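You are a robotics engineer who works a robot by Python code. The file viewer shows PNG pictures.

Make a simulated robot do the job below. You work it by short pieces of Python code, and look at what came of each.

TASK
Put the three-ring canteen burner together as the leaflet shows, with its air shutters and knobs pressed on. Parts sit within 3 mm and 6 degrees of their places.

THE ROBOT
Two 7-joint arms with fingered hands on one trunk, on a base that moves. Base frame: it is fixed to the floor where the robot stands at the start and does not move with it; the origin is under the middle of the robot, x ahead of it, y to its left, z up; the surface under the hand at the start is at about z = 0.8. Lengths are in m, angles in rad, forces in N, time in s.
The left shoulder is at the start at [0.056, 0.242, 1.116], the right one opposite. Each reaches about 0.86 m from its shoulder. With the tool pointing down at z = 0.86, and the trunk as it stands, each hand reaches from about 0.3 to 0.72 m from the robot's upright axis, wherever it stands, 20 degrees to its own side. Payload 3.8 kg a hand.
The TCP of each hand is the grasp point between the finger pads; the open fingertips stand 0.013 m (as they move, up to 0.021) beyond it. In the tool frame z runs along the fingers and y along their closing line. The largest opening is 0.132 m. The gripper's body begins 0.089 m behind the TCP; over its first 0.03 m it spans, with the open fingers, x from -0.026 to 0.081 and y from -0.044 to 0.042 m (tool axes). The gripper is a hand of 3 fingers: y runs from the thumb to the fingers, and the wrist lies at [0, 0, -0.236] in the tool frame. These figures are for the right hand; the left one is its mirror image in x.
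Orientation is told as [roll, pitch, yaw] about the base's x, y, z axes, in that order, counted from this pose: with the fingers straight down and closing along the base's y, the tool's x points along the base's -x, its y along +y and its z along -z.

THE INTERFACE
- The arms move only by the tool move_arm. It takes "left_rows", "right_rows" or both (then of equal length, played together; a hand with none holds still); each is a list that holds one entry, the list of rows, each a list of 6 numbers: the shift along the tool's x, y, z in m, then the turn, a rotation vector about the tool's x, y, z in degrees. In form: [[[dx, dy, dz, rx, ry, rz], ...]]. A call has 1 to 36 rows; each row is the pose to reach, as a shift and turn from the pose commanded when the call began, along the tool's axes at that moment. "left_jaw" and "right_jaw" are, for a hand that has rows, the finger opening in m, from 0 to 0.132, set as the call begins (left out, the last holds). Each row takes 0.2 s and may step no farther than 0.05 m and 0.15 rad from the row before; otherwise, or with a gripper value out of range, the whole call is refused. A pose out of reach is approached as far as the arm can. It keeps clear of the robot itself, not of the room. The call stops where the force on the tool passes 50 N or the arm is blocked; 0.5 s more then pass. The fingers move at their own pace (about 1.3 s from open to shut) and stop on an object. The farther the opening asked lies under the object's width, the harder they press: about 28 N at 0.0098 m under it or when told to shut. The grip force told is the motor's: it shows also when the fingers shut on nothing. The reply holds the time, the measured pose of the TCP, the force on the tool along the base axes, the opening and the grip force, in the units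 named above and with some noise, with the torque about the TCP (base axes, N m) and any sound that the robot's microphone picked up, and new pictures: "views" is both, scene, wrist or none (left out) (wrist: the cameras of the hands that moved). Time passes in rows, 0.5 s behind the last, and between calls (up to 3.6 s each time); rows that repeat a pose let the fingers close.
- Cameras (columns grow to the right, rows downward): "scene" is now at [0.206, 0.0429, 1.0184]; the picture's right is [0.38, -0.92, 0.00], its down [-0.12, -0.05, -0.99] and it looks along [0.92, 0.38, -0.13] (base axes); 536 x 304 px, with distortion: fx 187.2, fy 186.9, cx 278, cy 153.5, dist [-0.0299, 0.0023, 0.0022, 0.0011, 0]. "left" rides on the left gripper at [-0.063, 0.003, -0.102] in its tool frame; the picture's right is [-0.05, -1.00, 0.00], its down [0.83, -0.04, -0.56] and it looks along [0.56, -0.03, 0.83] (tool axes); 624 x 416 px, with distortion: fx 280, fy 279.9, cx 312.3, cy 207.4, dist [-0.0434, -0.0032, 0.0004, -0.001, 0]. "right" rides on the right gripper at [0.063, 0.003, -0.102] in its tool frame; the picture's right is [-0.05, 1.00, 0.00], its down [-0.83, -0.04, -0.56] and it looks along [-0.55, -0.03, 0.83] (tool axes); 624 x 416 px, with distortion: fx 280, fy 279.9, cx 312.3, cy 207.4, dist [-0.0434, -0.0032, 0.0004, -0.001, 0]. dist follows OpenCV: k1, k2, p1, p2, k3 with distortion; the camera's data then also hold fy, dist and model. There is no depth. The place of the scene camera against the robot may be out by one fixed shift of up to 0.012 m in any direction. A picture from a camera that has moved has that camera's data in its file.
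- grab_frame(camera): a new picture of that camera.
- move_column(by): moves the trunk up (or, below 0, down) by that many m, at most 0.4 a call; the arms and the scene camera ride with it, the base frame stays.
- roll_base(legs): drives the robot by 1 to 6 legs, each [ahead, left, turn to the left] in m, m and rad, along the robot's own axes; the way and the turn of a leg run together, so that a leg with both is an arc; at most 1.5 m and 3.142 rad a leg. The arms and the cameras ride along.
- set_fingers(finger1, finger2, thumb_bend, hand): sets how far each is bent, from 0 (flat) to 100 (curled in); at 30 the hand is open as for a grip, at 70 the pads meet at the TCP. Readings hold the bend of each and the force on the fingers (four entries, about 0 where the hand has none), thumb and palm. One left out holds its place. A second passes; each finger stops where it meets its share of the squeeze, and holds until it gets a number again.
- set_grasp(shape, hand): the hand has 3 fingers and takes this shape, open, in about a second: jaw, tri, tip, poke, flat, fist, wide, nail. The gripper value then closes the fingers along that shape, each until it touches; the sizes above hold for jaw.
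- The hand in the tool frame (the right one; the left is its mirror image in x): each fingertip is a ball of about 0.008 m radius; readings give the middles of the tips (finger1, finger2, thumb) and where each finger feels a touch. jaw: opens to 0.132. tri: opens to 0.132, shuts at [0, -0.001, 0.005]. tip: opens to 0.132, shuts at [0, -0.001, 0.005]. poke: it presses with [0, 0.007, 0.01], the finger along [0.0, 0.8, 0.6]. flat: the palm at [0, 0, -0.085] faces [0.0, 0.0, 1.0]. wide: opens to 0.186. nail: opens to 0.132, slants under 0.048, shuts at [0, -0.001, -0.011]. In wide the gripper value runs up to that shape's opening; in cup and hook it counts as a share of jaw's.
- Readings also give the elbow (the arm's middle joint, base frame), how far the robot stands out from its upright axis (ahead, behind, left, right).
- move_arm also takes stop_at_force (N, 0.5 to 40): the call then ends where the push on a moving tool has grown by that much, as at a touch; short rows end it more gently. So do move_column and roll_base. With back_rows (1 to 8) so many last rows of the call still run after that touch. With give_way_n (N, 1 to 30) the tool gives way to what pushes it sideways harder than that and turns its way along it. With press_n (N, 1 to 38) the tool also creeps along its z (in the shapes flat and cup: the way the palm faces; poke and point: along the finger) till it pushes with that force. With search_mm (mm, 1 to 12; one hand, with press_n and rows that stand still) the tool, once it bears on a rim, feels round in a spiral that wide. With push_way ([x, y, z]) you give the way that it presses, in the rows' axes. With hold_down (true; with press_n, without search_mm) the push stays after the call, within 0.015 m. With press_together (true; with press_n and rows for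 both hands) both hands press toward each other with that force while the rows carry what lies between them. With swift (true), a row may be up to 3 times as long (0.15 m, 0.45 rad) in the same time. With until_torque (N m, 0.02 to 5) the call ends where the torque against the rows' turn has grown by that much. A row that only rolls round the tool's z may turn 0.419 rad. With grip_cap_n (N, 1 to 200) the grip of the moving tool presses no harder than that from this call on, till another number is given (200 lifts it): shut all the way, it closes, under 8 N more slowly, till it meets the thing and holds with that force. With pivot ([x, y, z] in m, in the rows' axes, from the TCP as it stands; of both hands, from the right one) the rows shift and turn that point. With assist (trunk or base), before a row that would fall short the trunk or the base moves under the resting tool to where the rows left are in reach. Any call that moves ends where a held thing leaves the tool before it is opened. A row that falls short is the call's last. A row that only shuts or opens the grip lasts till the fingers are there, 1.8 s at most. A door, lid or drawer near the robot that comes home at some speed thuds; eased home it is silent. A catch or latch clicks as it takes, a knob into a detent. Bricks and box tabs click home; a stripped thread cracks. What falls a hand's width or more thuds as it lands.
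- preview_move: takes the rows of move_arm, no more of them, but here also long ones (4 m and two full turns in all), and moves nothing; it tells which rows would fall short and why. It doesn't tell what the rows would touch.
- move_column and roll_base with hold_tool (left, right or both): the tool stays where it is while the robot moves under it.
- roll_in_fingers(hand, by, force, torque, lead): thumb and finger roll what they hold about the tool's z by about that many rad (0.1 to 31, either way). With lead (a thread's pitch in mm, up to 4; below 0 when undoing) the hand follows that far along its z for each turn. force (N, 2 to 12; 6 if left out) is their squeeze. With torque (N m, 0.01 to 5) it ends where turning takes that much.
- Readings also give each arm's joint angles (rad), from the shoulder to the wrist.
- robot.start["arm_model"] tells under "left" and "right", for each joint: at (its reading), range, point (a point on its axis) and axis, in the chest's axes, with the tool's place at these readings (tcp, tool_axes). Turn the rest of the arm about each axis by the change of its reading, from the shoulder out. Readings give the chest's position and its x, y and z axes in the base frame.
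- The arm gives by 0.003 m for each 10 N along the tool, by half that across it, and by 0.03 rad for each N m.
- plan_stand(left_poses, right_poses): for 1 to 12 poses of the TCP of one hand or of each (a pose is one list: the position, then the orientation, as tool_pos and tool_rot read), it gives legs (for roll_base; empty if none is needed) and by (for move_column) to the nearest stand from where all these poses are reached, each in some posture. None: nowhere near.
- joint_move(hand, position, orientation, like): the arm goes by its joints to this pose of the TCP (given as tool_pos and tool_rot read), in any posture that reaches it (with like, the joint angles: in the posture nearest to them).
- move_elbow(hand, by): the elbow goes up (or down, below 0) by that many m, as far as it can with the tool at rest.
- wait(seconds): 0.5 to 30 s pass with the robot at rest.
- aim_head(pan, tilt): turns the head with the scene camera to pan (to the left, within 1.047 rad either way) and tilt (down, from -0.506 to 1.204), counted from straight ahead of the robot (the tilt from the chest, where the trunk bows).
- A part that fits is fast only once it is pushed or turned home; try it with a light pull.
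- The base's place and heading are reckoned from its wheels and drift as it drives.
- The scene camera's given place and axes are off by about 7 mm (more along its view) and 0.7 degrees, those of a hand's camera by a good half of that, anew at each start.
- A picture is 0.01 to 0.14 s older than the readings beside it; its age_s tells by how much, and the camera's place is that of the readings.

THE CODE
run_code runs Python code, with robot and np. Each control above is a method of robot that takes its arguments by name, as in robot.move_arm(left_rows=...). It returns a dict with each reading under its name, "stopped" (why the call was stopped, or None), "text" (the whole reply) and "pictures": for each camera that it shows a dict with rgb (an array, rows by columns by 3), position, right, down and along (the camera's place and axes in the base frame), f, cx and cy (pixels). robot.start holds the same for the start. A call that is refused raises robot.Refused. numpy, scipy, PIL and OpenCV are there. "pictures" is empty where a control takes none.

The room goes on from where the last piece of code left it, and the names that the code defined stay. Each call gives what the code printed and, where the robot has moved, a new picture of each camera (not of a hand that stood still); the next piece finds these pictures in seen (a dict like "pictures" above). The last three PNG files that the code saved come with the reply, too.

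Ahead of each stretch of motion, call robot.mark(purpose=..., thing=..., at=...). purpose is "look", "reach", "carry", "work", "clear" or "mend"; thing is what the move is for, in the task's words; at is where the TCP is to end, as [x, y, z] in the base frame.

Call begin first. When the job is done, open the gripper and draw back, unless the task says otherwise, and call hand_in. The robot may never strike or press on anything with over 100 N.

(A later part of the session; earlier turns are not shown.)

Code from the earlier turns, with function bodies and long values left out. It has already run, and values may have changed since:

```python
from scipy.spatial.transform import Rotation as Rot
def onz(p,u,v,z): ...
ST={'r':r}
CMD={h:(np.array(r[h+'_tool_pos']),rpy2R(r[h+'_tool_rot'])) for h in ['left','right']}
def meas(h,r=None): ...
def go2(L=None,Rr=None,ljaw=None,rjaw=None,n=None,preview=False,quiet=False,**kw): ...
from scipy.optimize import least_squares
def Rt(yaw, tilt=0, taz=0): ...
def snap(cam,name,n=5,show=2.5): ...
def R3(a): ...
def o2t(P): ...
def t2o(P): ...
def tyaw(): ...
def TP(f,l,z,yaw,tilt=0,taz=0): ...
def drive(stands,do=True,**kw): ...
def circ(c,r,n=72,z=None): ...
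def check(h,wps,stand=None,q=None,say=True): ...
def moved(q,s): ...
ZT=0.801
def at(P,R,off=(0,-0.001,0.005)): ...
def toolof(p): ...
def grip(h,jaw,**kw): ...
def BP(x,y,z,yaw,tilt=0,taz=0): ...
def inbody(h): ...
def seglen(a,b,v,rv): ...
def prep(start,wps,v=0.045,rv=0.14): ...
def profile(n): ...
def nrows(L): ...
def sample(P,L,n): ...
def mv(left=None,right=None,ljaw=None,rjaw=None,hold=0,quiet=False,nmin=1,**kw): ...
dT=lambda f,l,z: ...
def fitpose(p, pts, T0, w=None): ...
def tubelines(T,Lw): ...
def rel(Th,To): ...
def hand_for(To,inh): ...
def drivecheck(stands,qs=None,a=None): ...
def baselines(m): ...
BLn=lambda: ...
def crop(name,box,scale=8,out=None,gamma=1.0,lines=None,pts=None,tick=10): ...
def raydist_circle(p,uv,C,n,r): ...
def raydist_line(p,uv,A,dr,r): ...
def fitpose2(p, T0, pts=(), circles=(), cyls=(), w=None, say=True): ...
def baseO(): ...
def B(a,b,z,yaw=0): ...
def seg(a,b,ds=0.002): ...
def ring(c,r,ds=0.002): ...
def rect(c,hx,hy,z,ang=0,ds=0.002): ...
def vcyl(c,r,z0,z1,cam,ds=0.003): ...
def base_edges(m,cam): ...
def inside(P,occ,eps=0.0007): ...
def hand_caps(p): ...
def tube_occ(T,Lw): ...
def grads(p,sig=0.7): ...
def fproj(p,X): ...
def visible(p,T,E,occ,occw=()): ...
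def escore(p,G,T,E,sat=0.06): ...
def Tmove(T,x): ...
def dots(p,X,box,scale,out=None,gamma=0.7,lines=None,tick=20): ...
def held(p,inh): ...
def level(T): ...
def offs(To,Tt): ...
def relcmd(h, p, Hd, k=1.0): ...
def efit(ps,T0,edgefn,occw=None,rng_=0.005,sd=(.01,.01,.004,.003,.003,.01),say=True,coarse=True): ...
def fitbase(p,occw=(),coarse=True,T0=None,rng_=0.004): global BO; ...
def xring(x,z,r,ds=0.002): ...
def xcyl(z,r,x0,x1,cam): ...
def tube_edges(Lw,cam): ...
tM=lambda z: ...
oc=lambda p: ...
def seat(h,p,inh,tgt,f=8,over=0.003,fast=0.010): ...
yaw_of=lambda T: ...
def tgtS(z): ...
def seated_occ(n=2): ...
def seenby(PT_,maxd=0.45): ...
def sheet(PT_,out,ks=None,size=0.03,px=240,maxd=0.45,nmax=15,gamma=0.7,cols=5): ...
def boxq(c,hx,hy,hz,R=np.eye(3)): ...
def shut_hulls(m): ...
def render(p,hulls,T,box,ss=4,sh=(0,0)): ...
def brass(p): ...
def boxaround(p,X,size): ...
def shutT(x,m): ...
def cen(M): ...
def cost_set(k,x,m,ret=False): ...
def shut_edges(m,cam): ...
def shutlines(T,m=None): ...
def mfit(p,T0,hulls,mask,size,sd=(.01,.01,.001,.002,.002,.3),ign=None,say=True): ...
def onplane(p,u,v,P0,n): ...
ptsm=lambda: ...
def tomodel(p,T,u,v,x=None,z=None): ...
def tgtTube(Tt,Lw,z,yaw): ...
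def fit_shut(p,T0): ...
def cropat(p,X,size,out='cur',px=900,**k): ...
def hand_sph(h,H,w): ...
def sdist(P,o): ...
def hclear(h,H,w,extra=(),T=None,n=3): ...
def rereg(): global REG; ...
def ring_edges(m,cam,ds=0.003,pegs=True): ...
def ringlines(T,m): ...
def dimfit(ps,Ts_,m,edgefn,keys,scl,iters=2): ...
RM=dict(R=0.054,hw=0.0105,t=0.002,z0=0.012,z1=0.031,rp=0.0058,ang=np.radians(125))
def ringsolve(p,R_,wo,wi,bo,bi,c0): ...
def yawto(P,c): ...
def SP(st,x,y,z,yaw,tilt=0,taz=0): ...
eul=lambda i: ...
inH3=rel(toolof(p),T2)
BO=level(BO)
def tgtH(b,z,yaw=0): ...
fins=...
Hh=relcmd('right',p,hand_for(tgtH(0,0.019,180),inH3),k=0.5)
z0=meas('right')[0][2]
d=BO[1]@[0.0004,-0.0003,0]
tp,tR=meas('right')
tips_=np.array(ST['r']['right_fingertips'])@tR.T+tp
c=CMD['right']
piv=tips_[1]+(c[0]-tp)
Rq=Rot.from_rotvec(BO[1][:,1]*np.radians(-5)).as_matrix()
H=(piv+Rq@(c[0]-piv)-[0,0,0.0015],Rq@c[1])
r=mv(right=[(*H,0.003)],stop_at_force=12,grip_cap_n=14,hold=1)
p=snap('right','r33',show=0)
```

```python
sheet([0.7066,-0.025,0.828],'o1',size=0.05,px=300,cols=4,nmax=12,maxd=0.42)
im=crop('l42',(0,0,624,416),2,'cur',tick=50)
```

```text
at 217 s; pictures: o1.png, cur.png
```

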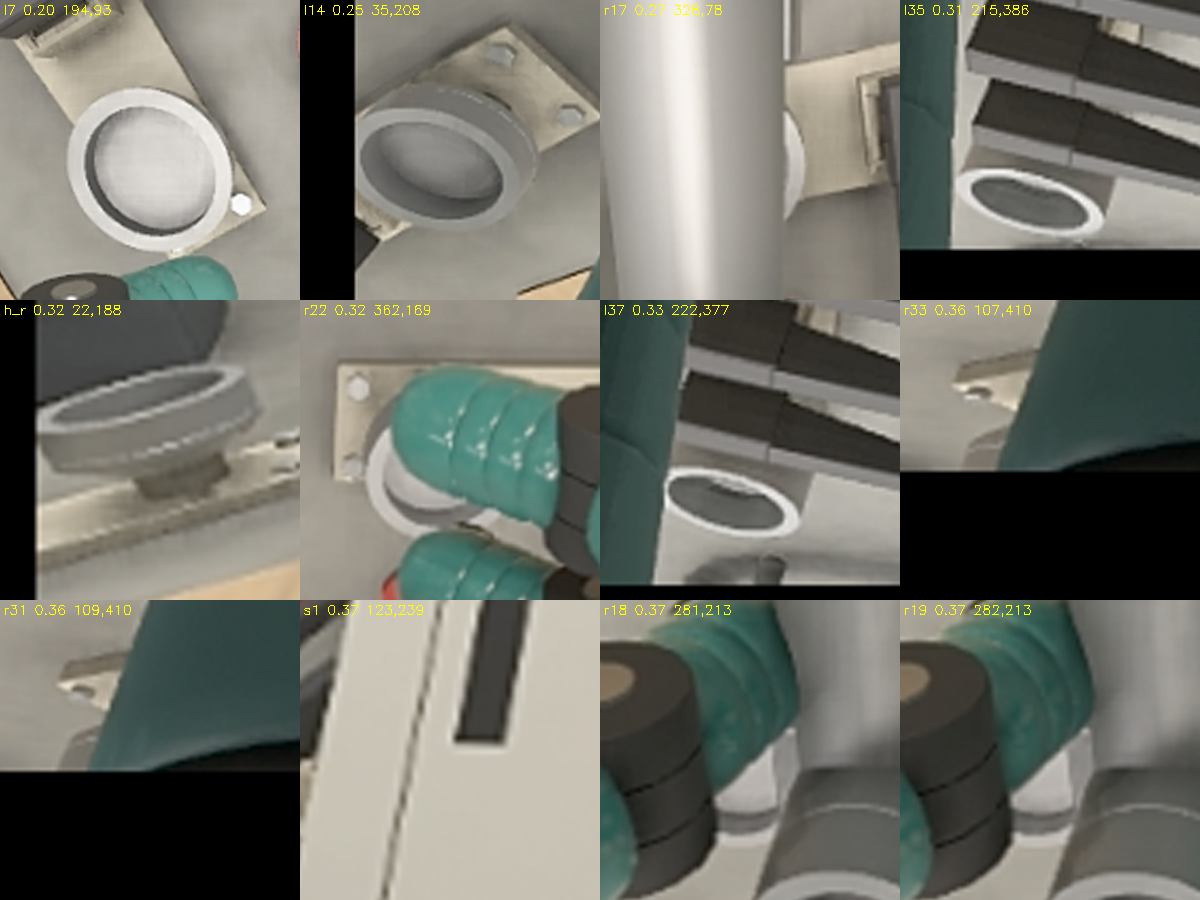

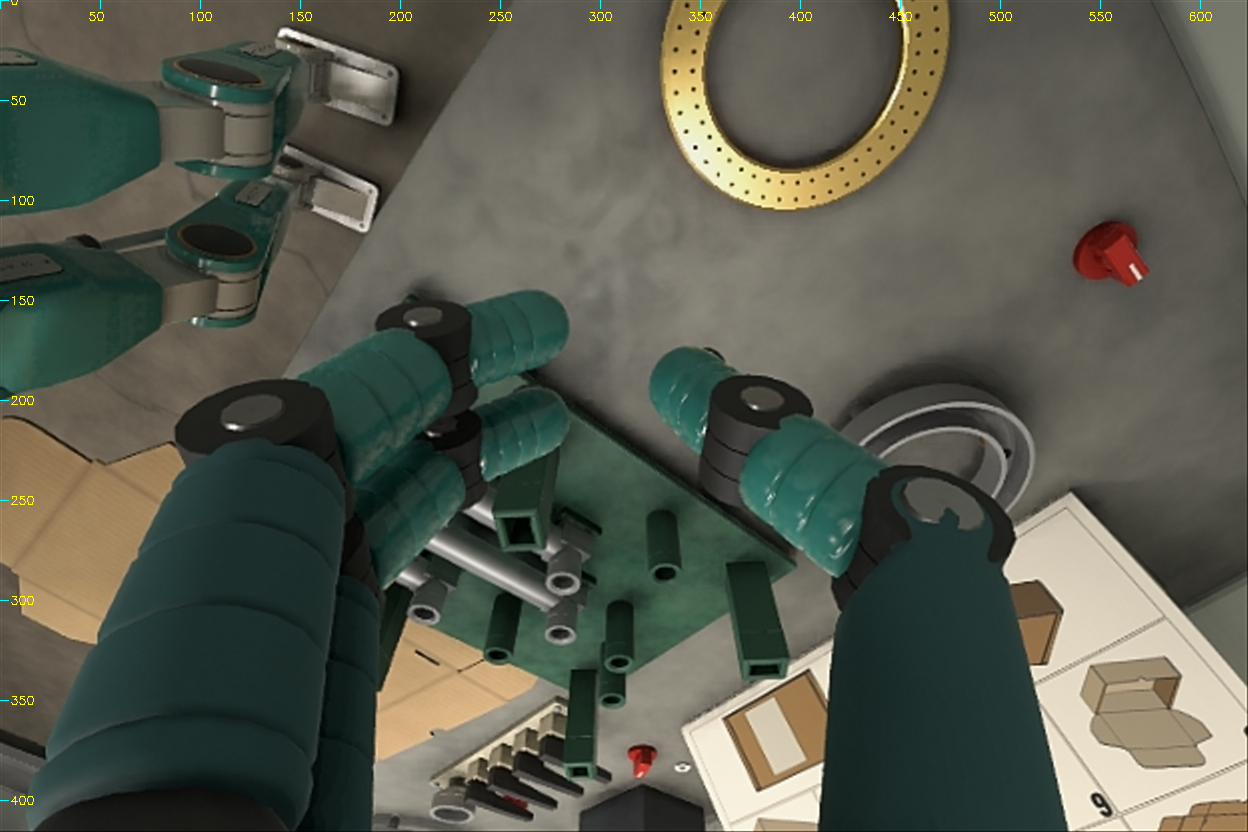

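```python
c=CMD['right'];cl=CMD['left']
CUP=np.array([0.7066,-0.025,0.843])
wR=[(c[0]+[0,0,0.018],c[1],0.012),(c[0]+[0,0,0.075],c[1]),TP(0.62,0.1,0.945,-55),TP(CUP[0]-0.004,CUP[1]+0.004,0.90,-75,),(*TP(CUP[0],CUP[1],0.875,-75),0.008)]
check('right',[w[:2] for w in wR]+[TP(CUP[0],CUP[1],0.84,-75)])
wL=[TP(0.66,0.585,0.93,80),(*TP(0.678,0.595,0.885,80),0.03),(*TP(0.678,0.595,0.868,80),0.008)]
q_=check('left',[w[:2] for w in wL]+[TP(0.678,0.595,0.832,80)])
check('left',[TP(0.678,0.595,0.95,80),TP(0.575,0.351,0.95,150),TP(0.575,0.351,0.882,150)],q=q_)
x_=go2(L=[w[:2] for w in wL]+[TP(0.678,0.595,0.832,80)],Rr=[w[:2] for w in wR]+[TP(CUP[0],CUP[1],0.84,-75)],preview=True)
```

```text
right err max 0.0000/0.000 end 0.0000 q [ 1.39  0.63 -1.28  0.62  1.55 -1.37  0.07] elbowT [ 0.421 -0.091  1.136] {'leaflet': (0.111, 'elbow'), 'labelbox': (0.089, 'hand')}
left err max 0.0119/0.008 end 0.0119 q [ 1.42  0.46 -1.12  0.1  -1.7   1.37 -0.36] elbowT [0.385 0.509 1.132] {'leftwall': (0.072, 'elbow'), 'mleaf': (0.104, 'tips')}
left err max 0.0682/0.178 end 0.0642 q [ 1.6   0.05 -0.71  0.03 -2.16  1.6   1.25] elbowT [0.385 0.367 1.164] {'mleaf': (0.119, 'tips')}
14 rows: left hand would fall short: row 12, 13, 14 (row 12: the arm is stretched; short by 0.004 m and 0.0 rad; the last pose is in reach with the trunk moved by -0.1 m; with assist the robot looks for a place from which the rows are in reach)
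left fingertips at the last pose, as now bent (base frame): [[0.545, 0.72, 0.827], [0.545, 0.696, 0.827], [0.579, 0.708, 0.828]]
right fingertips at the last pose, as now bent (base frame): [[0.7, 0.116, 0.834], [0.709, 0.093, 0.835], [0.693, 0.099, 0.835]]
at 217 s; pictures: scene
```

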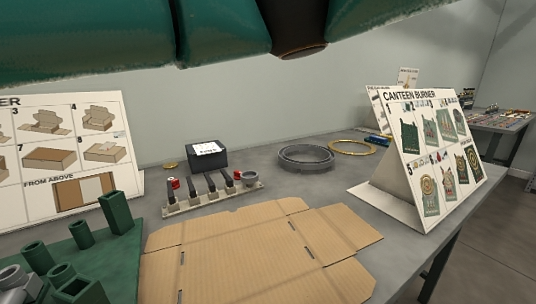

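```python
qR=check('right',[(c[0]+[0,0,0.075],c[1]),TP(0.47,0.28,0.95,-30)]);qL=ST['r']['left_joint angles']
for W4 in ([0.088,0.24,0],[0.09,0.24,1.5]):
    print(W4);drive([W4],do=False);drivecheck([W4],{'left':qL,'right':qR})
    q1=check('right',[w[:2] for w in wR[2:]]+[TP(CUP[0],CUP[1],0.84,-75)],stand=W4,q=qR)
    check('right',[TP(CUP[0],CUP[1],0.94,-75),TP(0.575,0.351,0.95,-30),TP(0.575,0.351,0.884,-30)],stand=W4,q=q1)
    q_=check('left',[w[:2] for w in wL]+[TP(0.678,0.595,0.832,80)],stand=W4,q=qL)
    check('left',[TP(0.678,0.595,0.94,80),TP(0.575,0.351,0.95,150),TP(0.575,0.351,0.882,150)],stand=W4,q=q_)
```

```text
right err max 0.0000/0.000 end 0.0000 q [ 1.61  0.47 -1.28  1.62  1.54 -1.56  0.5 ] elbowT [ 0.434 -0.017  1.19 ] {}
[0.088, 0.24, 0]
leg [ 0.018  0.027 -0.075] min clearance table, mailer [0.163 0.025]
arms on the drive: {('left', 'leftwall'): (0.057, 'elbow')}
right err max 0.0000/0.000 end 0.0000 q [ 1.4   0.6  -1.28  0.6   1.54 -1.37  0.01] elbowT [ 0.418 -0.076  1.135] {'labelbox': (0.089, 'hand')}
right err max 0.0000/0.000 end 0.0000 q [ 1.62  0.09 -1.33  0.87  1.5  -1.46  0.05] elbowT [0.415 0.101 1.157] {'labelbox': (0.093, 'hand')}
left err max 0.0000/0.000 end 0.0000 q [ 1.22  0.78 -1.01  0.78 -1.8   1.44  0.02] elbowT [0.384 0.625 1.114] {'leftwall': (0.059, 'elbow'), 'mleaf': (0.104, 'tips')}
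left err max 0.0000/0.000 end 0.0000 q [ 1.23  0.65 -0.99  1.52 -1.89  1.67  2.07] elbowT [0.396 0.589 1.099] {'mleaf': (0.109, 'tips'), 'leftwall': (0.119, 'elbow')}
[0.09, 0.24, 1.5]
leg [ 0.021  0.027 -0.049] min clearance table, mailer [0.161 0.022]
arms on the drive: {('left', 'leftwall'): (0.051, 'elbow')}
right err max 0.0000/0.000 end 0.0000 q [ 1.38  0.67 -1.28  0.71  1.54 -1.37  0.07] elbowT [ 0.421 -0.092  1.136] {'leaflet': (0.113, 'elbow'), 'labelbox': (0.089, 'hand')}
right err max 0.0000/0.000 end 0.0000 q [ 1.61  0.14 -1.33  0.94  1.49 -1.46  0.09] elbowT [0.425 0.095 1.156] {'leaflet': (0.113, 'elbow'), 'labelbox': (0.093, 'hand')}
left err max 0.0000/0.000 end 0.0000 q [ 1.25  0.74 -1.01  0.73 -1.8   1.44  0.  ] elbowT [0.384 0.618 1.115] {'leftwall': (0.054, 'elbow'), 'mleaf': (0.104, 'tips')}
left err max 0.0000/0.000 end 0.0000 q [ 1.24  0.62 -1.    1.5  -1.89  1.67  2.05] elbowT [0.392 0.587 1.098] {'mleaf': (0.109, 'tips')}
at 217 s; pictures: none, as the robot has not moved
```

```python
c=CMD['right']
robot.mark(purpose='clear',thing='air shutter',at=list(map(float,c[0]+[0,0,0.08])))
r=mv(right=[(c[0]+[0,0,0.004],c[1])],rjaw=0.016,hold=2,quiet=True,grip_cap_n=200);print(r['right_width'],r['right_finger forces'],r['right_wrist_force'])
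c=CMD['right']
r=mv(right=[(c[0]+[0,0,0.015],c[1],0.012),(c[0]+[0,0,0.07],c[1]),TP(0.46,0.32,0.95,-22)],quiet=True)
p=snap('right','r34',show=0);fitbase(p,seated_occ(3),rng_=0.003)
im=cropat(p,B(-0.133,0,0.03)[0],0.075,lines=sum([shutlines(B(-0.1327,b,0.019)) for b in(-0.044,0,0.044)],[]),px=1200,tick=20)
robot.mark(purpose='reach',thing='burner cup and middle ring body',at=list(map(float,t2o(CUP))))
W4=[0.089,0.24,0.7];r=drive([W4])
r=robot.set_grasp(shape='wide',hand='left');ST['r']=r;print(r['left_width'],r['left_fingertips'],r['left_bend'])
r=mv(left=wL,right=wR[2:],ljaw=0.152,rjaw=0.066)
print(r['left_fingertips'],r['right_fingertips'])
pl=snap('left','l45',show=0);p=snap('right','r35',show=0)
```

```text
0.018 [0.0, 0.1, 0.1, 0.0, 0.0, 0.0] [0.2, 0.2, 0.2]
efit n 725 score 0.684 shift mm [ 1.   1.4 -1. ] rot deg [ 0.05 -0.02  0.16]
leg [ 0.019  0.027 -0.063] min clearance table, mailer [0.162 0.023]
t 222.1 stopped: None | base [0.0431, 0.2541, 0.192] chest [0.0238, 0.2514, 1.1842]
left pos [0.4398, 0.6059, 0.9993] rot [  0.    0.2 121. ] F [-0.4, -0.2, -0.2] M [-0.01, -0.05, 0.0] w 0.017 g 0.0 q [1.234, 1.154, -0.843, 1.77, -1.59, 1.763, 1.21] elb [0.1912, 0.7667, 1.1773]
right pos [0.4192, 0.4066, 0.949] rot [ -0.1   0.2 -15.7] F [0.1, -0.4, -0.1] M [0.0, 0.02, -0.01] w 0.0167 g 0.0 q [1.642, 0.346, -1.271, 1.513, 1.534, -1.571, 0.382] elb [0.4226, 0.108, 1.188]
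stand (table coords) [0.088 0.238 1.086]
0.1462 [[-0.0124, 0.0976, -0.0089], [0.0121, 0.0992, -0.0102], [-0.0003, -0.0954, -0.0103]] [7.0, 5.0, 34.0]
t 226.5 stopped: None | base [0.0432, 0.2542, 0.192] chest [0.0233, 0.2509, 1.1836]
left pos [0.5649, 0.7075, 0.8666] rot [-0.1  0.1 89.9] F [0.7, -0.3, 0.2] M [0.0, 0.01, -0.08] w 0.1497 g 0.1 q [1.274, 0.803, -1.005, 0.813, -1.78, 1.497, 0.038] elb [0.2655, 0.6929, 1.1294]
right pos [0.699, 0.104, 0.8764] rot [  0.3  -0.1 -64.9] F [-0.3, 0.4, 0.3] M [-0.01, 0.02, -0.01] w 0.065 g 0.1 q [1.422, 0.688, -1.241, 0.744, 1.52, -1.436, 0.084] elb [0.4302, -0.0156, 1.1522]
  >> left joints allow a turn about the tool's z of: [2.967, -2.967]
  >> right joints allow a turn about the tool's z of: [2.793, -2.967]
  T [0.68   0.5946 0.8666] err [ 0.002  -0.     -0.0014] elbowT [0.383 0.632 1.129] ff [0.0, 0.1, 0.1, 0.0, 0.1, 0.1]
  T [ 0.7082 -0.023   0.8764] err [0.0012 0.0023 0.0014] elbowT [ 0.423 -0.094  1.152] ff [0.0, 0.1, 0.0, 0.0, 0.0, 0.0]
[[-0.0117, 0.0839, -0.001], [0.0123, 0.0841, -0.0001], [-0.0004, -0.0852, -0.0022]] [[0.0115, 0.0394, 0.0045], [-0.0125, 0.0416, 0.0051], [0.0005, -0.0424, 0.0037]]
at 227 s; pictures: scene, right, left, cur.png
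```

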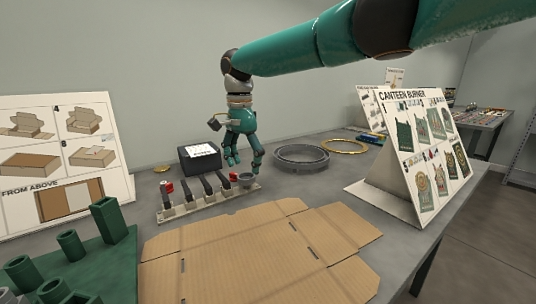

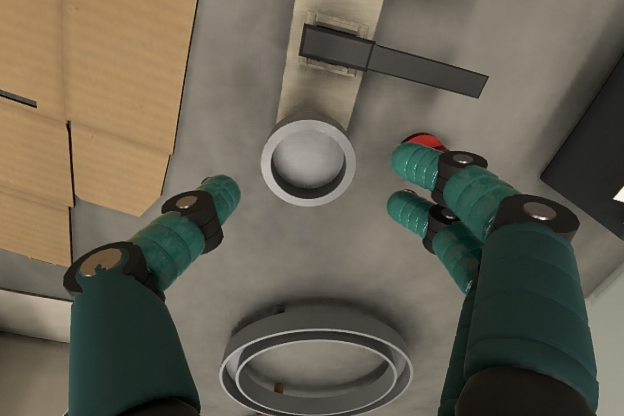

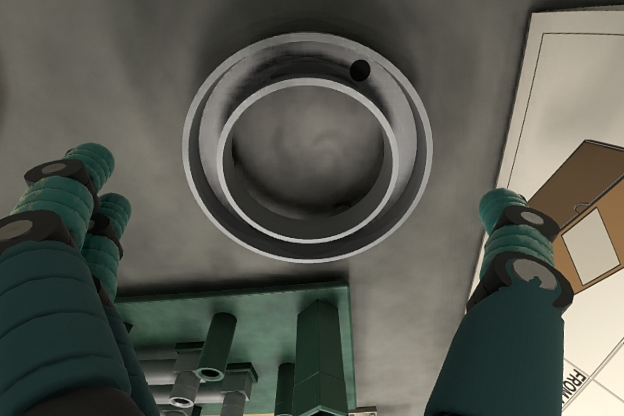

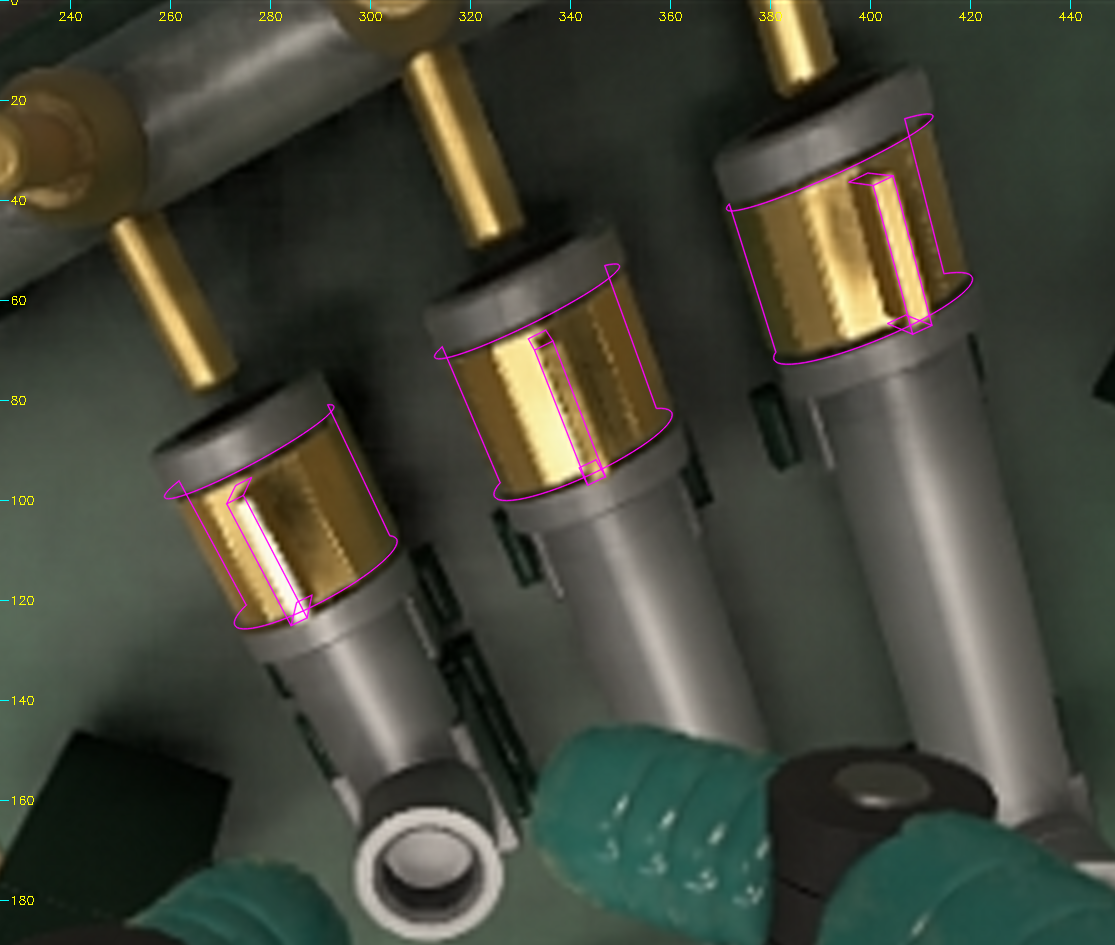

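```python
def circfit(p,U,z):
    P_=np.array([onz(p,u,v,z)[:2] for u,v in U]);s=least_squares(lambda x:np.linalg.norm(P_-x[:2],axis=1)-x[2],np.r_[P_.mean(0),0.02]);return s.x,np.abs(s.fun).max()
xo_,e=circfit(p,[(261,162),(355.5,162),(308,120),(308,207),(275,131),(341,193.5)],0.8427);print(o2t([*xo_[:2],0]),xo_[2],e)
xi_,e=circfit(p,[(271.3,163),(345.3,163),(308,129.5),(308,199.5)],0.8427);print(o2t([*xi_[:2],0]),xi_[2],e)
CP=dict(Ro=0.024,Ri=0.019,z1=0.0355,zb=0.0235,zf=0.021)
def cup_edges(m,cam):
    E=[ring([0,0,m['z1']],m['Ro'],0.001),ring([0,0,m['z1']],m['Ri'],0.001)]
    return np.vstack(E),[]
def cuplines(T,m=None):
    m=m or CP;f=lambda P:np.array(P)@T[1].T+T[0];return [f(circ([0,0,m['z1']],m['Ro'])),f(circ([0,0,m['z1']],m['Ri'])),f(circ([0,0,m['zb']],m['Ro'])),(f(circ([0,0,m['zf']],m['Ri'])),(0,255,0)),(f(circ([0,0,0],0.0058)),(0,255,255))]
CP.update(Ro=xo_[2],Ri=xi_[2])
TC=efit([p],(np.array([*xo_[:2],0.8427-0.0355]),np.eye(3)),lambda cam:cup_edges(CP,cam),sd=(.003,.003,.0003,.002,.002,.001),coarse=False);print(o2t(TC[0]))
im=cropat(p,TC[0]+[0,0,0.03],0.04,lines=cuplines(TC),gamma=0.8)
TM=efit([pl],(t2o([0.678,0.595,ZT]),R3(np.radians(55.6+tyaw()))),lambda cam:ring_edges(RM,cam,0.002),sd=(.01,.01,.002,.003,.003,.02),rng_=0.006);print(o2t(TM[0]),yaw_of(TM))
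for z in (0.0175,0.019):
    hl=onz(pl,360,70.7,TM[0][2]+z);print('hole r',np.linalg.norm((hl-TM[0])[:2]),np.degrees(yawto(hl,TM[0]))-tyaw())
im=crop(pl,(170,20,450,280),4,'cur2',gamma=0.7,lines=ringlines(TM,RM),tick=20)
```

```text
[ 0.70540486 -0.02800777  0.        ] 0.02528966564143081 0.0003589681976038893
[ 0.70563481 -0.0279927   0.        ] 0.0201236768715935 0.0003851058043505863
efit n 284 score 0.740 shift mm [-0.1  0.3  0.1] rot deg [-0.01  0.   -0.  ]
[ 0.70534846 -0.02765208  0.80725867]
efit n 807 score 0.788 shift mm [-4.3 -4.2  0.8] rot deg [ 0.03  0.1  -0.2 ]
[0.67901197 0.58911663 0.8017701 ] 55.405010654685256
hole r 0.05399969197639927 54.498939229658106
hole r 0.0540643012549258 54.822384224146944
at 227 s; pictures: cur.png, cur2.png
```

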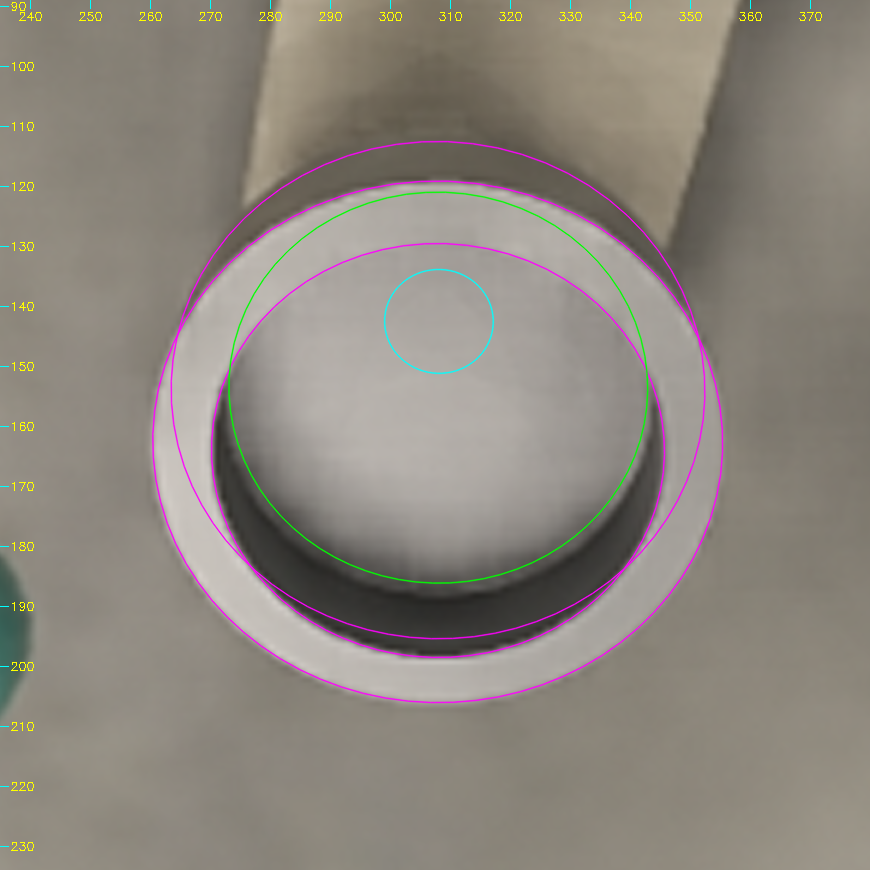

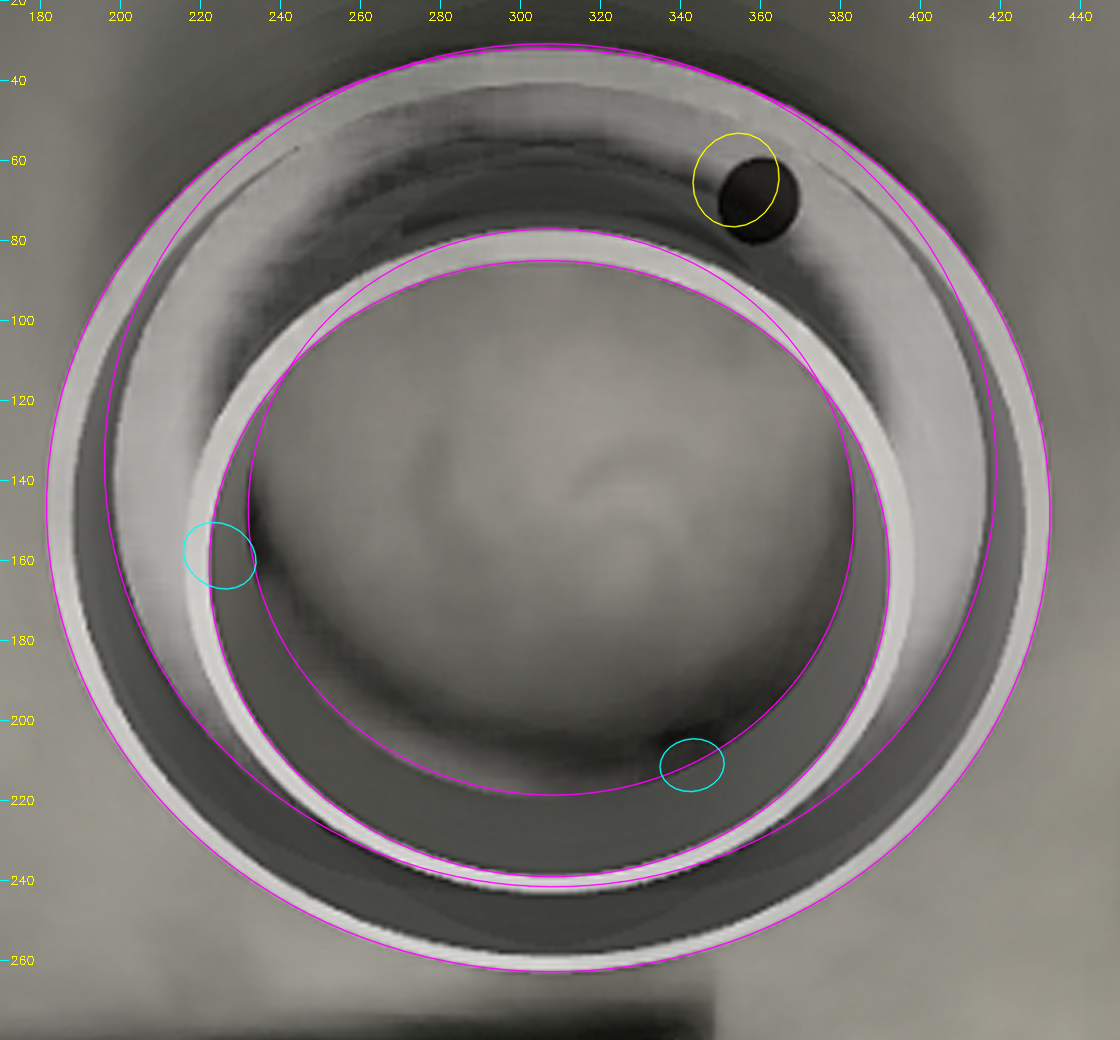

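```python
_re=ring_edges
def ring_edges(m,cam,ds=0.003,pegs=True):
    E,occ=_re(m,cam,ds,pegs);occ[2]=('ann',np.zeros(2),m['R']-m['hw'],m['R']+m['hw'],m['z0']+0.0003,0.0185)
    h_=ring([m['R'],0,0.0186],0.0046,0.0005);return np.vstack([E,h_]),occ
CP.update(Ro=0.0251,Ri=0.020,zf=0.0225);TC=(TC[0]+[0,0,0.0005],TC[1])
TM=efit([pl],TM,lambda cam:ring_edges(RM,cam,0.002),sd=(.003,.003,.002,.003,.003,.03),coarse=False);print(o2t(TM[0]),yaw_of(TM))
GR_=at(TC[0]+[0,0,0.0355-0.007],CMD['right'][1],(0,0.0005,0.0045));GL_=at(TM[0]+[0,0,0.027],CMD['left'][1],(0,0,0.004))
HR=(relcmd('right',p,GR_)[0],CMD['right'][1]);HL=(relcmd('left',pl,GL_)[0],CMD['left'][1])
r=mv(left=[(HL[0]+[0,0,0.02],HL[1],0.008),(*HL,0.007)],right=[(HR[0]+[0,0,0.02],HR[1],0.008),(*HR,0.007)],ljaw=0.142,rjaw=0.060)
p=snap('right','r36',show=0);pl=snap('left','l46',show=0)
TC=efit([p],TC,lambda cam:cup_edges(CP,cam),sd=(.003,.003,.003,.002,.002,.001),rng_=0.003);print(rel(toolof(p),(TC[0]+[0,0,0.0355],TC[1]))[0],o2t(TC[0]))
TM=efit([pl],TM,lambda cam:ring_edges(RM,cam,0.002),sd=(.003,.003,.002,.003,.003,.01),rng_=0.003);print(rel(toolof(pl),(TM[0]+[0,0,0.0355],TM[1]))[0])
print(r['left_fingertips'],r['right_fingertips'])
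```

```text
efit n 890 score 0.796 shift mm [-0.  0.  0.] rot deg [ 0.05  0.05 -0.26]
[0.67899447 0.58910259 0.8017708 ] 55.14019727802115
t 228.4 stopped: None | base [0.0432, 0.2542, 0.192] chest [0.0233, 0.2509, 1.1836]
left pos [0.5656, 0.7018, 0.833] rot [-0.1  0.1 89.9] F [-0.1, -0.4, -0.2] M [-0.02, 0.03, -0.01] w 0.1388 g 0.0 q [1.243, 0.754, -1.019, 0.759, -1.794, 1.436, 0.024] elb [0.2693, 0.6829, 1.1132]
right pos [0.6969, 0.0999, 0.8392] rot [  0.3  -0.1 -64.9] F [0.1, 0.1, -0.4] M [0.01, -0.04, -0.03] w 0.0595 g 0.1 q [1.37, 0.651, -1.239, 0.691, 1.499, -1.382, 0.056] elb [0.4266, -0.0122, 1.1361]
  >> left joints allow a turn about the tool's z of: [2.967, -2.967]
  >> right joints allow a turn about the tool's z of: [2.967, -2.967]
  T [0.6797 0.5889 0.833 ] err [ 0.0008  0.0007 -0.0002] elbowT [0.385 0.621 1.113] ff [0.0, 0.1, 0.0, 0.1, 0.0, 0.0]
  T [ 0.7054 -0.0266  0.8392] err [ 0.001   0.0024 -0.0002] elbowT [ 0.42  -0.091  1.136] ff [0.0, 0.0, 0.1, 0.0, 0.0, 0.0]
efit n 282 score 0.718 shift mm [ 0.5 -0.3  0.4] rot deg [-0.    0.01 -0.  ]
[-2.82966938e-05  2.76437935e-04 -3.96721553e-03] [ 0.70574788 -0.02800491  0.80813743]
efit n 850 score 0.761 shift mm [ 0.4 -0.3  0.9] rot deg [ 0.1   0.02 -0.01]
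[ 0.00043027 -0.00129918 -0.00457996]
[[-0.0117, 0.0787, 0.0014], [0.0119, 0.0789, 0.0027], [-0.0002, -0.0797, 0.0006]] [[0.0121, 0.0378, 0.0055], [-0.0117, 0.0381, 0.005], [0.0003, -0.039, 0.0037]]
at 228 s; pictures: scene, right, left
```

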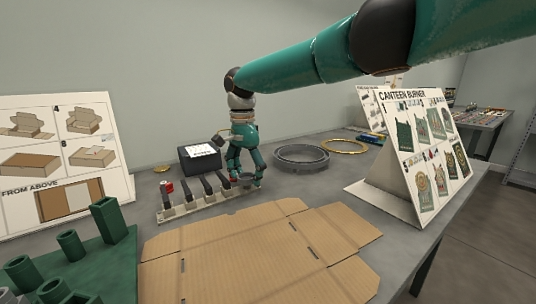

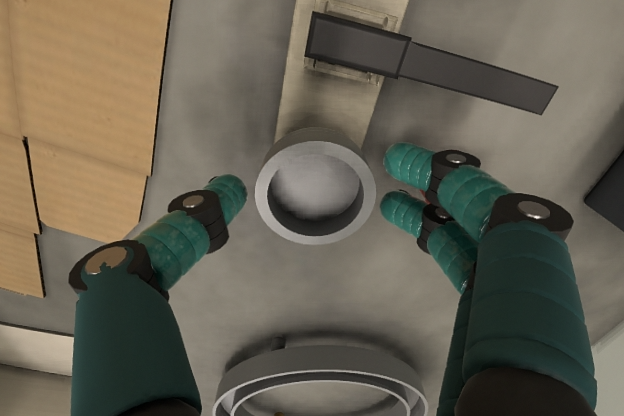

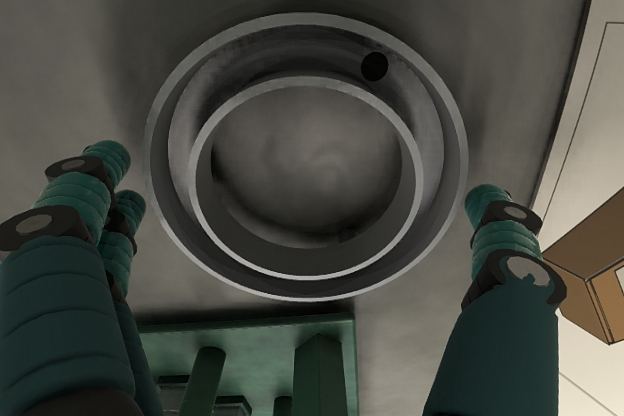

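```python
cl,c=CMD['left'],CMD['right']
r=mv(left=[cl],right=[c],ljaw=0.118,rjaw=0.039,grip_cap_n=9,hold=2)
robot.mark(purpose='carry',thing='burner cup',at=list(map(float,B(0,0,0.066)[0])))
r=mv(left=[(cl[0]+[0,0,0.018],cl[1],0.007),(cl[0]+[0,0,0.05],cl[1],0.025)],right=[(c[0]+[0,0,0.018],c[1],0.007),(c[0]+[0,0,0.05],c[1],0.025)],stop_at_force=10,hold=1)
p0,pl0=p,pl
inC=rel(toolof(p0),TC);inR=rel(toolof(pl0),TM)
p=snap('right','r37',show=0);pl=snap('left','l47',show=0)
T1=efit([p],held(p,inC),lambda cam:cup_edges(CP,cam),sd=(.003,.003,.003,.05,.05,.001),rng_=0.002);inC=rel(toolof(p),T1)
T2=efit([pl],held(pl,inR),lambda cam:ring_edges(RM,cam,0.002),sd=(.003,.003,.003,.05,.05,.03),rng_=0.002);inR=rel(toolof(pl),T2)
print(inC[0].round(4),inC[1][:,2].round(3),inR[0].round(4),inR[1][:,2].round(3))
im=cropat(p,T1[0]+[0,0,0.03],0.05,lines=cuplines(T1),gamma=0.8)
im=crop(pl,(120,0,500,320),3,'cur2',gamma=0.7,lines=ringlines(T2,RM),tick=20)
```

```text
t 230.4 stopped: None | base [0.0432, 0.2542, 0.192] chest [0.0233, 0.2508, 1.1836]
left pos [0.5658, 0.7018, 0.8334] rot [-0.3 -0.1 89.8] F [0.6, -0.6, 1.0] M [0.02, -0.11, 0.02] w 0.1254 g 9.1 q [1.241, 0.757, -1.019, 0.768, -1.794, 1.435, 0.028] elb [0.268, 0.6837, 1.1139]
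right pos [0.6969, 0.0999, 0.8393] rot [  0.3  -0.1 -64.9] F [-0.5, 0.0, 0.2] M [0.02, 0.03, 0.0] w 0.0419 g 8.2 q [1.372, 0.651, -1.239, 0.691, 1.499, -1.382, 0.056] elb [0.4266, -0.0122, 1.1361]
  >> left_mean force: [-0.08, 0.12, 0.55]
  >> left_touch: [[-0.0112, 0.0615, 0.0034], [0.009, 0.0619, 0.0032], [0.0004, -0.0637, -0.0018]]
  >> right_mean force: [-0.05, -0.01, 0.16]
  >> right_touch: [[0.0082, 0.0237, 0.0054], [-0.0085, 0.0241, 0.0047], [-0.0004, -0.0228, 0.0035]]
  >> left joints allow a turn about the tool's z of: [2.967, -2.967]
  >> right joints allow a turn about the tool's z of: [2.967, -2.967]
  T [0.6799 0.5888 0.8334] err [0.001  0.0007 0.0002] elbowT [0.383 0.622 1.114] ff [3.5, 3.9, 0.1, 0.0, 8.7, 0.0]
  T [ 0.7054 -0.0266  0.8393] err [ 0.001   0.0024 -0.0001] elbowT [ 0.42  -0.091  1.136] ff [3.9, 3.8, 0.0, 0.1, 8.2, 0.0]
t 232.9 stopped: None | base [0.0432, 0.2542, 0.192] chest [0.0235, 0.251, 1.1836]
left pos [0.5638, 0.703, 0.8834] rot [-0.1  0.1 89.8] F [0.3, -0.9, -1.5] M [-0.03, 0.02, -0.03] w 0.1254 g 9.3 q [1.292, 0.824, -1.007, 0.857, -1.77, 1.524, 0.07] elb [0.2646, 0.6973, 1.1371]
right pos [0.6973, 0.0975, 0.8903] rot [  0.3  -0.1 -64.9] F [-0.2, -0.1, -1.2] M [0.04, -0.01, -0.01] w 0.0423 g 7.8 q [1.422, 0.724, -1.21, 0.798, 1.503, -1.47, 0.103] elb [0.4273, -0.0289, 1.1591]
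  >> left_touch: [[-0.0117, 0.0615, 0.0033], [0.0108, 0.0623, 0.0024], [0.0002, -0.0633, -0.0024]]
  >> right_touch: [[0.0098, 0.0235, 0.0045], [-0.0082, 0.0246, 0.0048], [0.0008, -0.0234, 0.0042]]
  >> left joints allow a turn about the tool's z of: [2.967, -2.967]
  >> right joints allow a turn about the tool's z of: [2.793, -2.967]
  T [0.6781 0.5904 0.8834] err [-0.001   0.0019  0.0002] elbowT [0.382 0.636 1.137] ff [3.7, 3.8, 0.0, 0.0, 7.3, 0.1]
  T [ 0.7054 -0.0291  0.8903] err [ 0.0014 -0.      0.0009] elbowT [ 0.418 -0.107  1.159] ff [4.2, 3.9, 0.0, 0.0, 8.1, 0.0]
efit n 242 score 0.698 shift mm [ 0.6  0.4 -0.2] rot deg [ 0.37  0.83 -0.  ]
efit n 814 score 0.741 shift mm [ 0.2 -0.  -0.5] rot deg [ 0.83  0.45 -0.14]
[0.0001 0.0008 0.0317] [-0.013  0.015 -1.   ] [ 0.0003 -0.0014  0.0314] [-0.003 -0.019 -1.   ]
at 233 s; pictures: scene, right, left, cur.png, cur2.png
```

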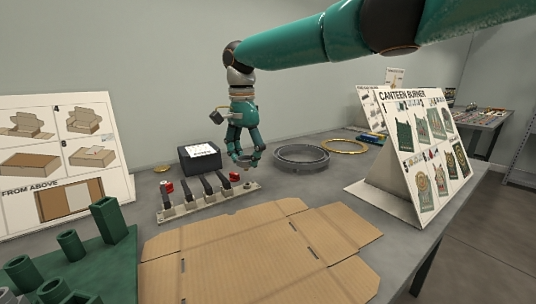

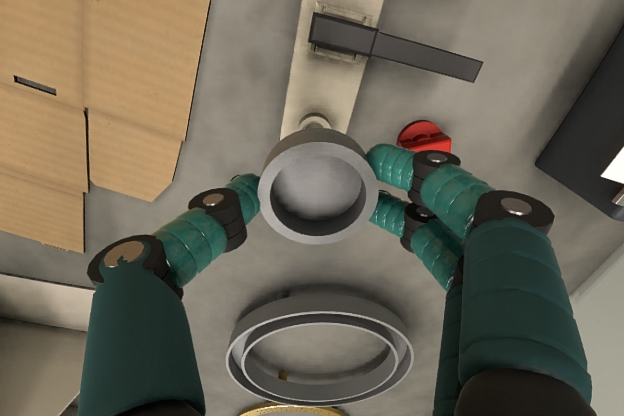

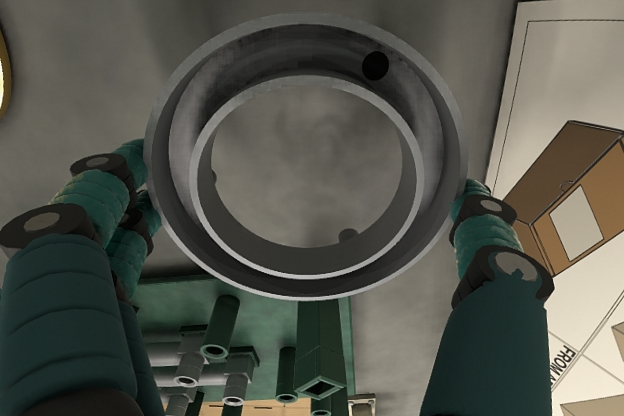

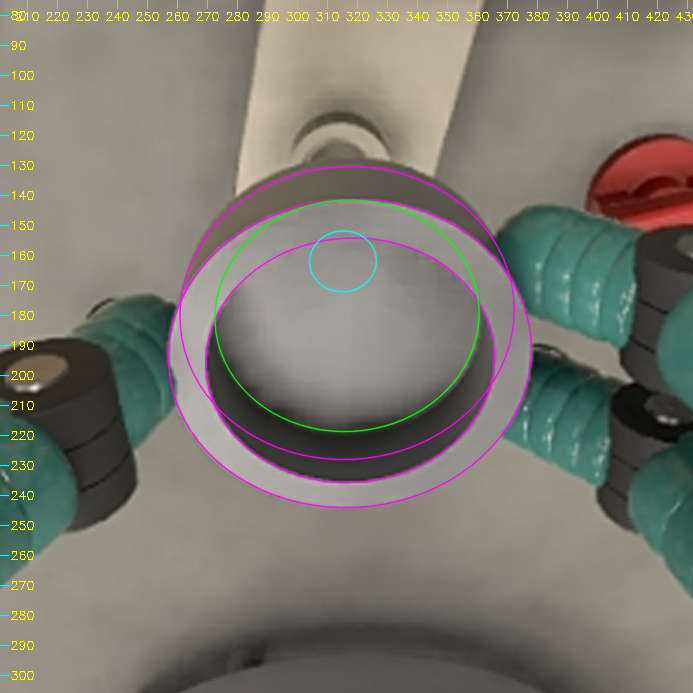

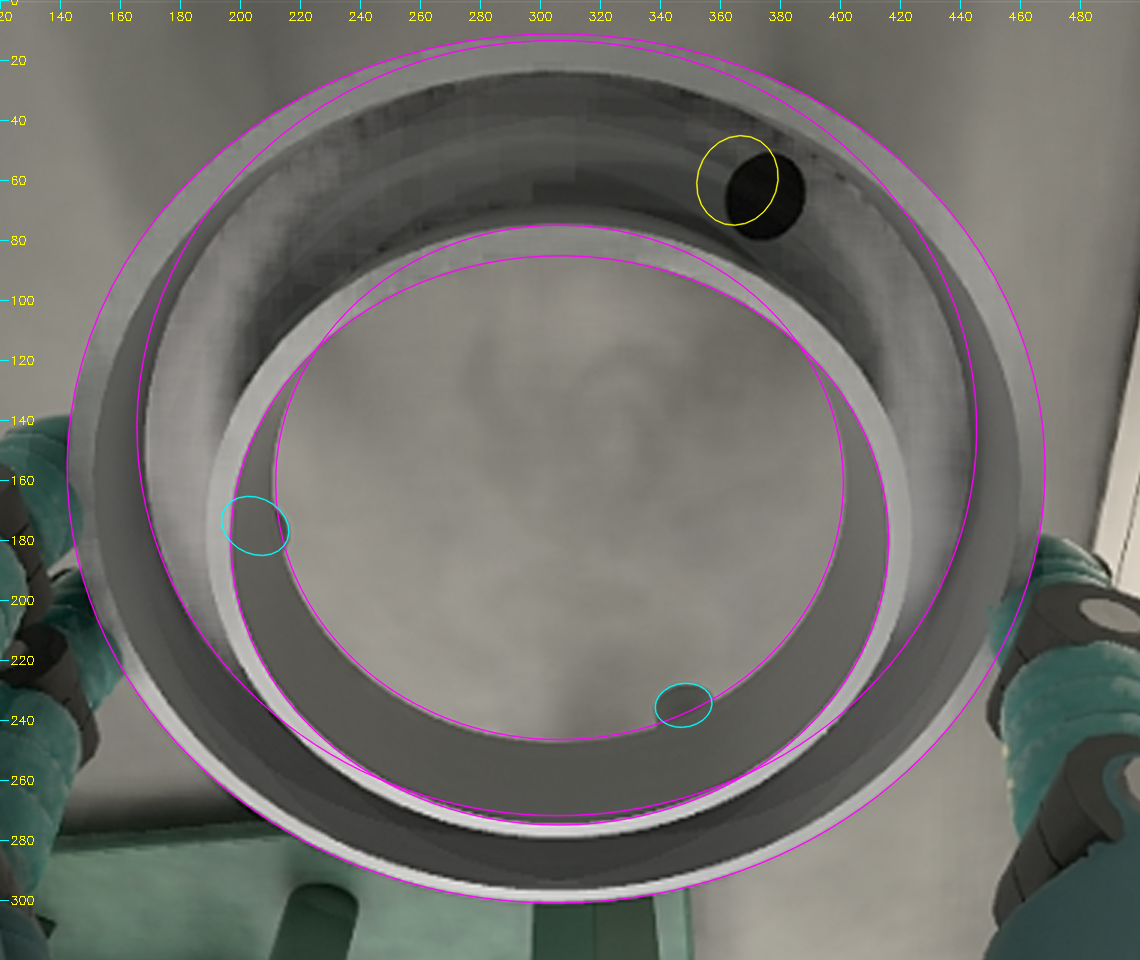

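```python
s_=snap('scene','s10',show=0);im=cropat(s_,held(p,inC)[0]+[0,0,0.015],0.06,'cur2',lines=cuplines(held(p,inC)),gamma=0.8,px=700)
BO=level(baseO())
def tgtC(z,Rh): # seat of the cup, keeping its yaw free
    Rcup=Rh@inC[1];return (B(0.0005,0,0.048-0.0145+z)[0],R3(np.arctan2(Rcup[1,0],Rcup[0,0])))
Rh=Rt(-30+tyaw());Hh=hand_for(tgtC(0.0145+0.014,Rh),inC);c=CMD['right']
wps=[(c[0]+[0,0,0.045]+dT(-0.01,0.03,0),c[1]),(Hh[0]+[0,0,0.04]+dT(0.005,-0.03,0),Hh[1]),(Hh[0]+[0,0,0.012],Hh[1],0.02),(*Hh,0.006)]
print(o2t(wps[1][0]),o2t(Hh[0]));check('right',[w[:2] for w in wps])
r=mv(right=wps)
p=snap('right','r38',show=0)
T1=efit([p],held(p,inC),lambda cam:cup_edges(CP,cam),sd=(.003,.003,.003,.05,.05,.001),coarse=False);inC=rel(toolof(p),T1);print(inC[0].round(4),inC[1][:,2].round(3))
cupocc=lambda T:[('cyl',T[0][:2],0.027,T[0][2]+0.018,T[0][2]+0.037)]
fitbase(p,seated_occ(3)+cupocc(T1),rng_=0.006);rereg()
print(((T1[0]-B(0,0,0.048)[0])@BO[1]*1000).round(1),T1[1][:,2].round(3))
im=dots(p,efit.items[0][1],(0,0,624,416),2,'cur',lines=cuplines(T1)+[(circ(B(0,0,0.048)[0],0.011),(255,255,0))],tick=50)
```

```text
[0.57966197 0.32012954 0.9498252 ] [0.57466197 0.35012954 0.9098252 ]
right err max 0.0000/0.000 end 0.0000 q [ 1.63  0.15 -1.27  0.98  1.46 -1.51  0.12] elbowT [0.425 0.088 1.164] {'leaflet': (0.116, 'elbow'), 'labelbox': (0.118, 'tips')}
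t 236.6 stopped: None | base [0.0432, 0.2542, 0.192] chest [0.0237, 0.2511, 1.1835]
right pos [0.5038, 0.4496, 0.9116] rot [  0.9  -0.7 -19.8] F [-0.5, -1.0, -1.4] M [0.02, 0.01, 0.02] w 0.0418 g 8.3 q [1.632, 0.15, -1.281, 0.981, 1.47, -1.499, 0.112] elb [0.4007, 0.1651, 1.1631]
  >> left_touch: [[-0.0104, 0.0604, 0.0041], [0.0096, 0.0606, 0.0046], [0.0, -0.0647, -0.0018]]
  >> right_touch: [[0.0094, 0.0244, 0.0064], [-0.0094, 0.0242, 0.0047], [0.0001, -0.0227, 0.0039]]
  >> right joints allow a turn about the tool's z of: [2.793, -2.967]
  T [0.5754 0.3511 0.9116] err [0.0006 0.0011 0.0018] elbowT [0.425 0.089 1.163] ff [3.8, 4.0, 0.0, 0.1, 7.4, 0.0]
efit n 239 score 0.750 shift mm [ 0.4 -0.3  0.2] rot deg [-1.14 -0.7  -0.  ]
[-0.0004  0.001   0.0315] [ 0.01   0.013 -1.   ]
efit n 858 score 0.619 shift mm [ 0.1 -1.5 -1.2] rot deg [-0.13 -0.15  0.19]
REG [ 0.0007 -0.0015 -0.0076] stand [0.088 0.241 0.896]
[ 1.5  2.  15.3] [-0.022  0.003  1.   ]
at 237 s; pictures: scene, right, cur2.png, cur.png
```

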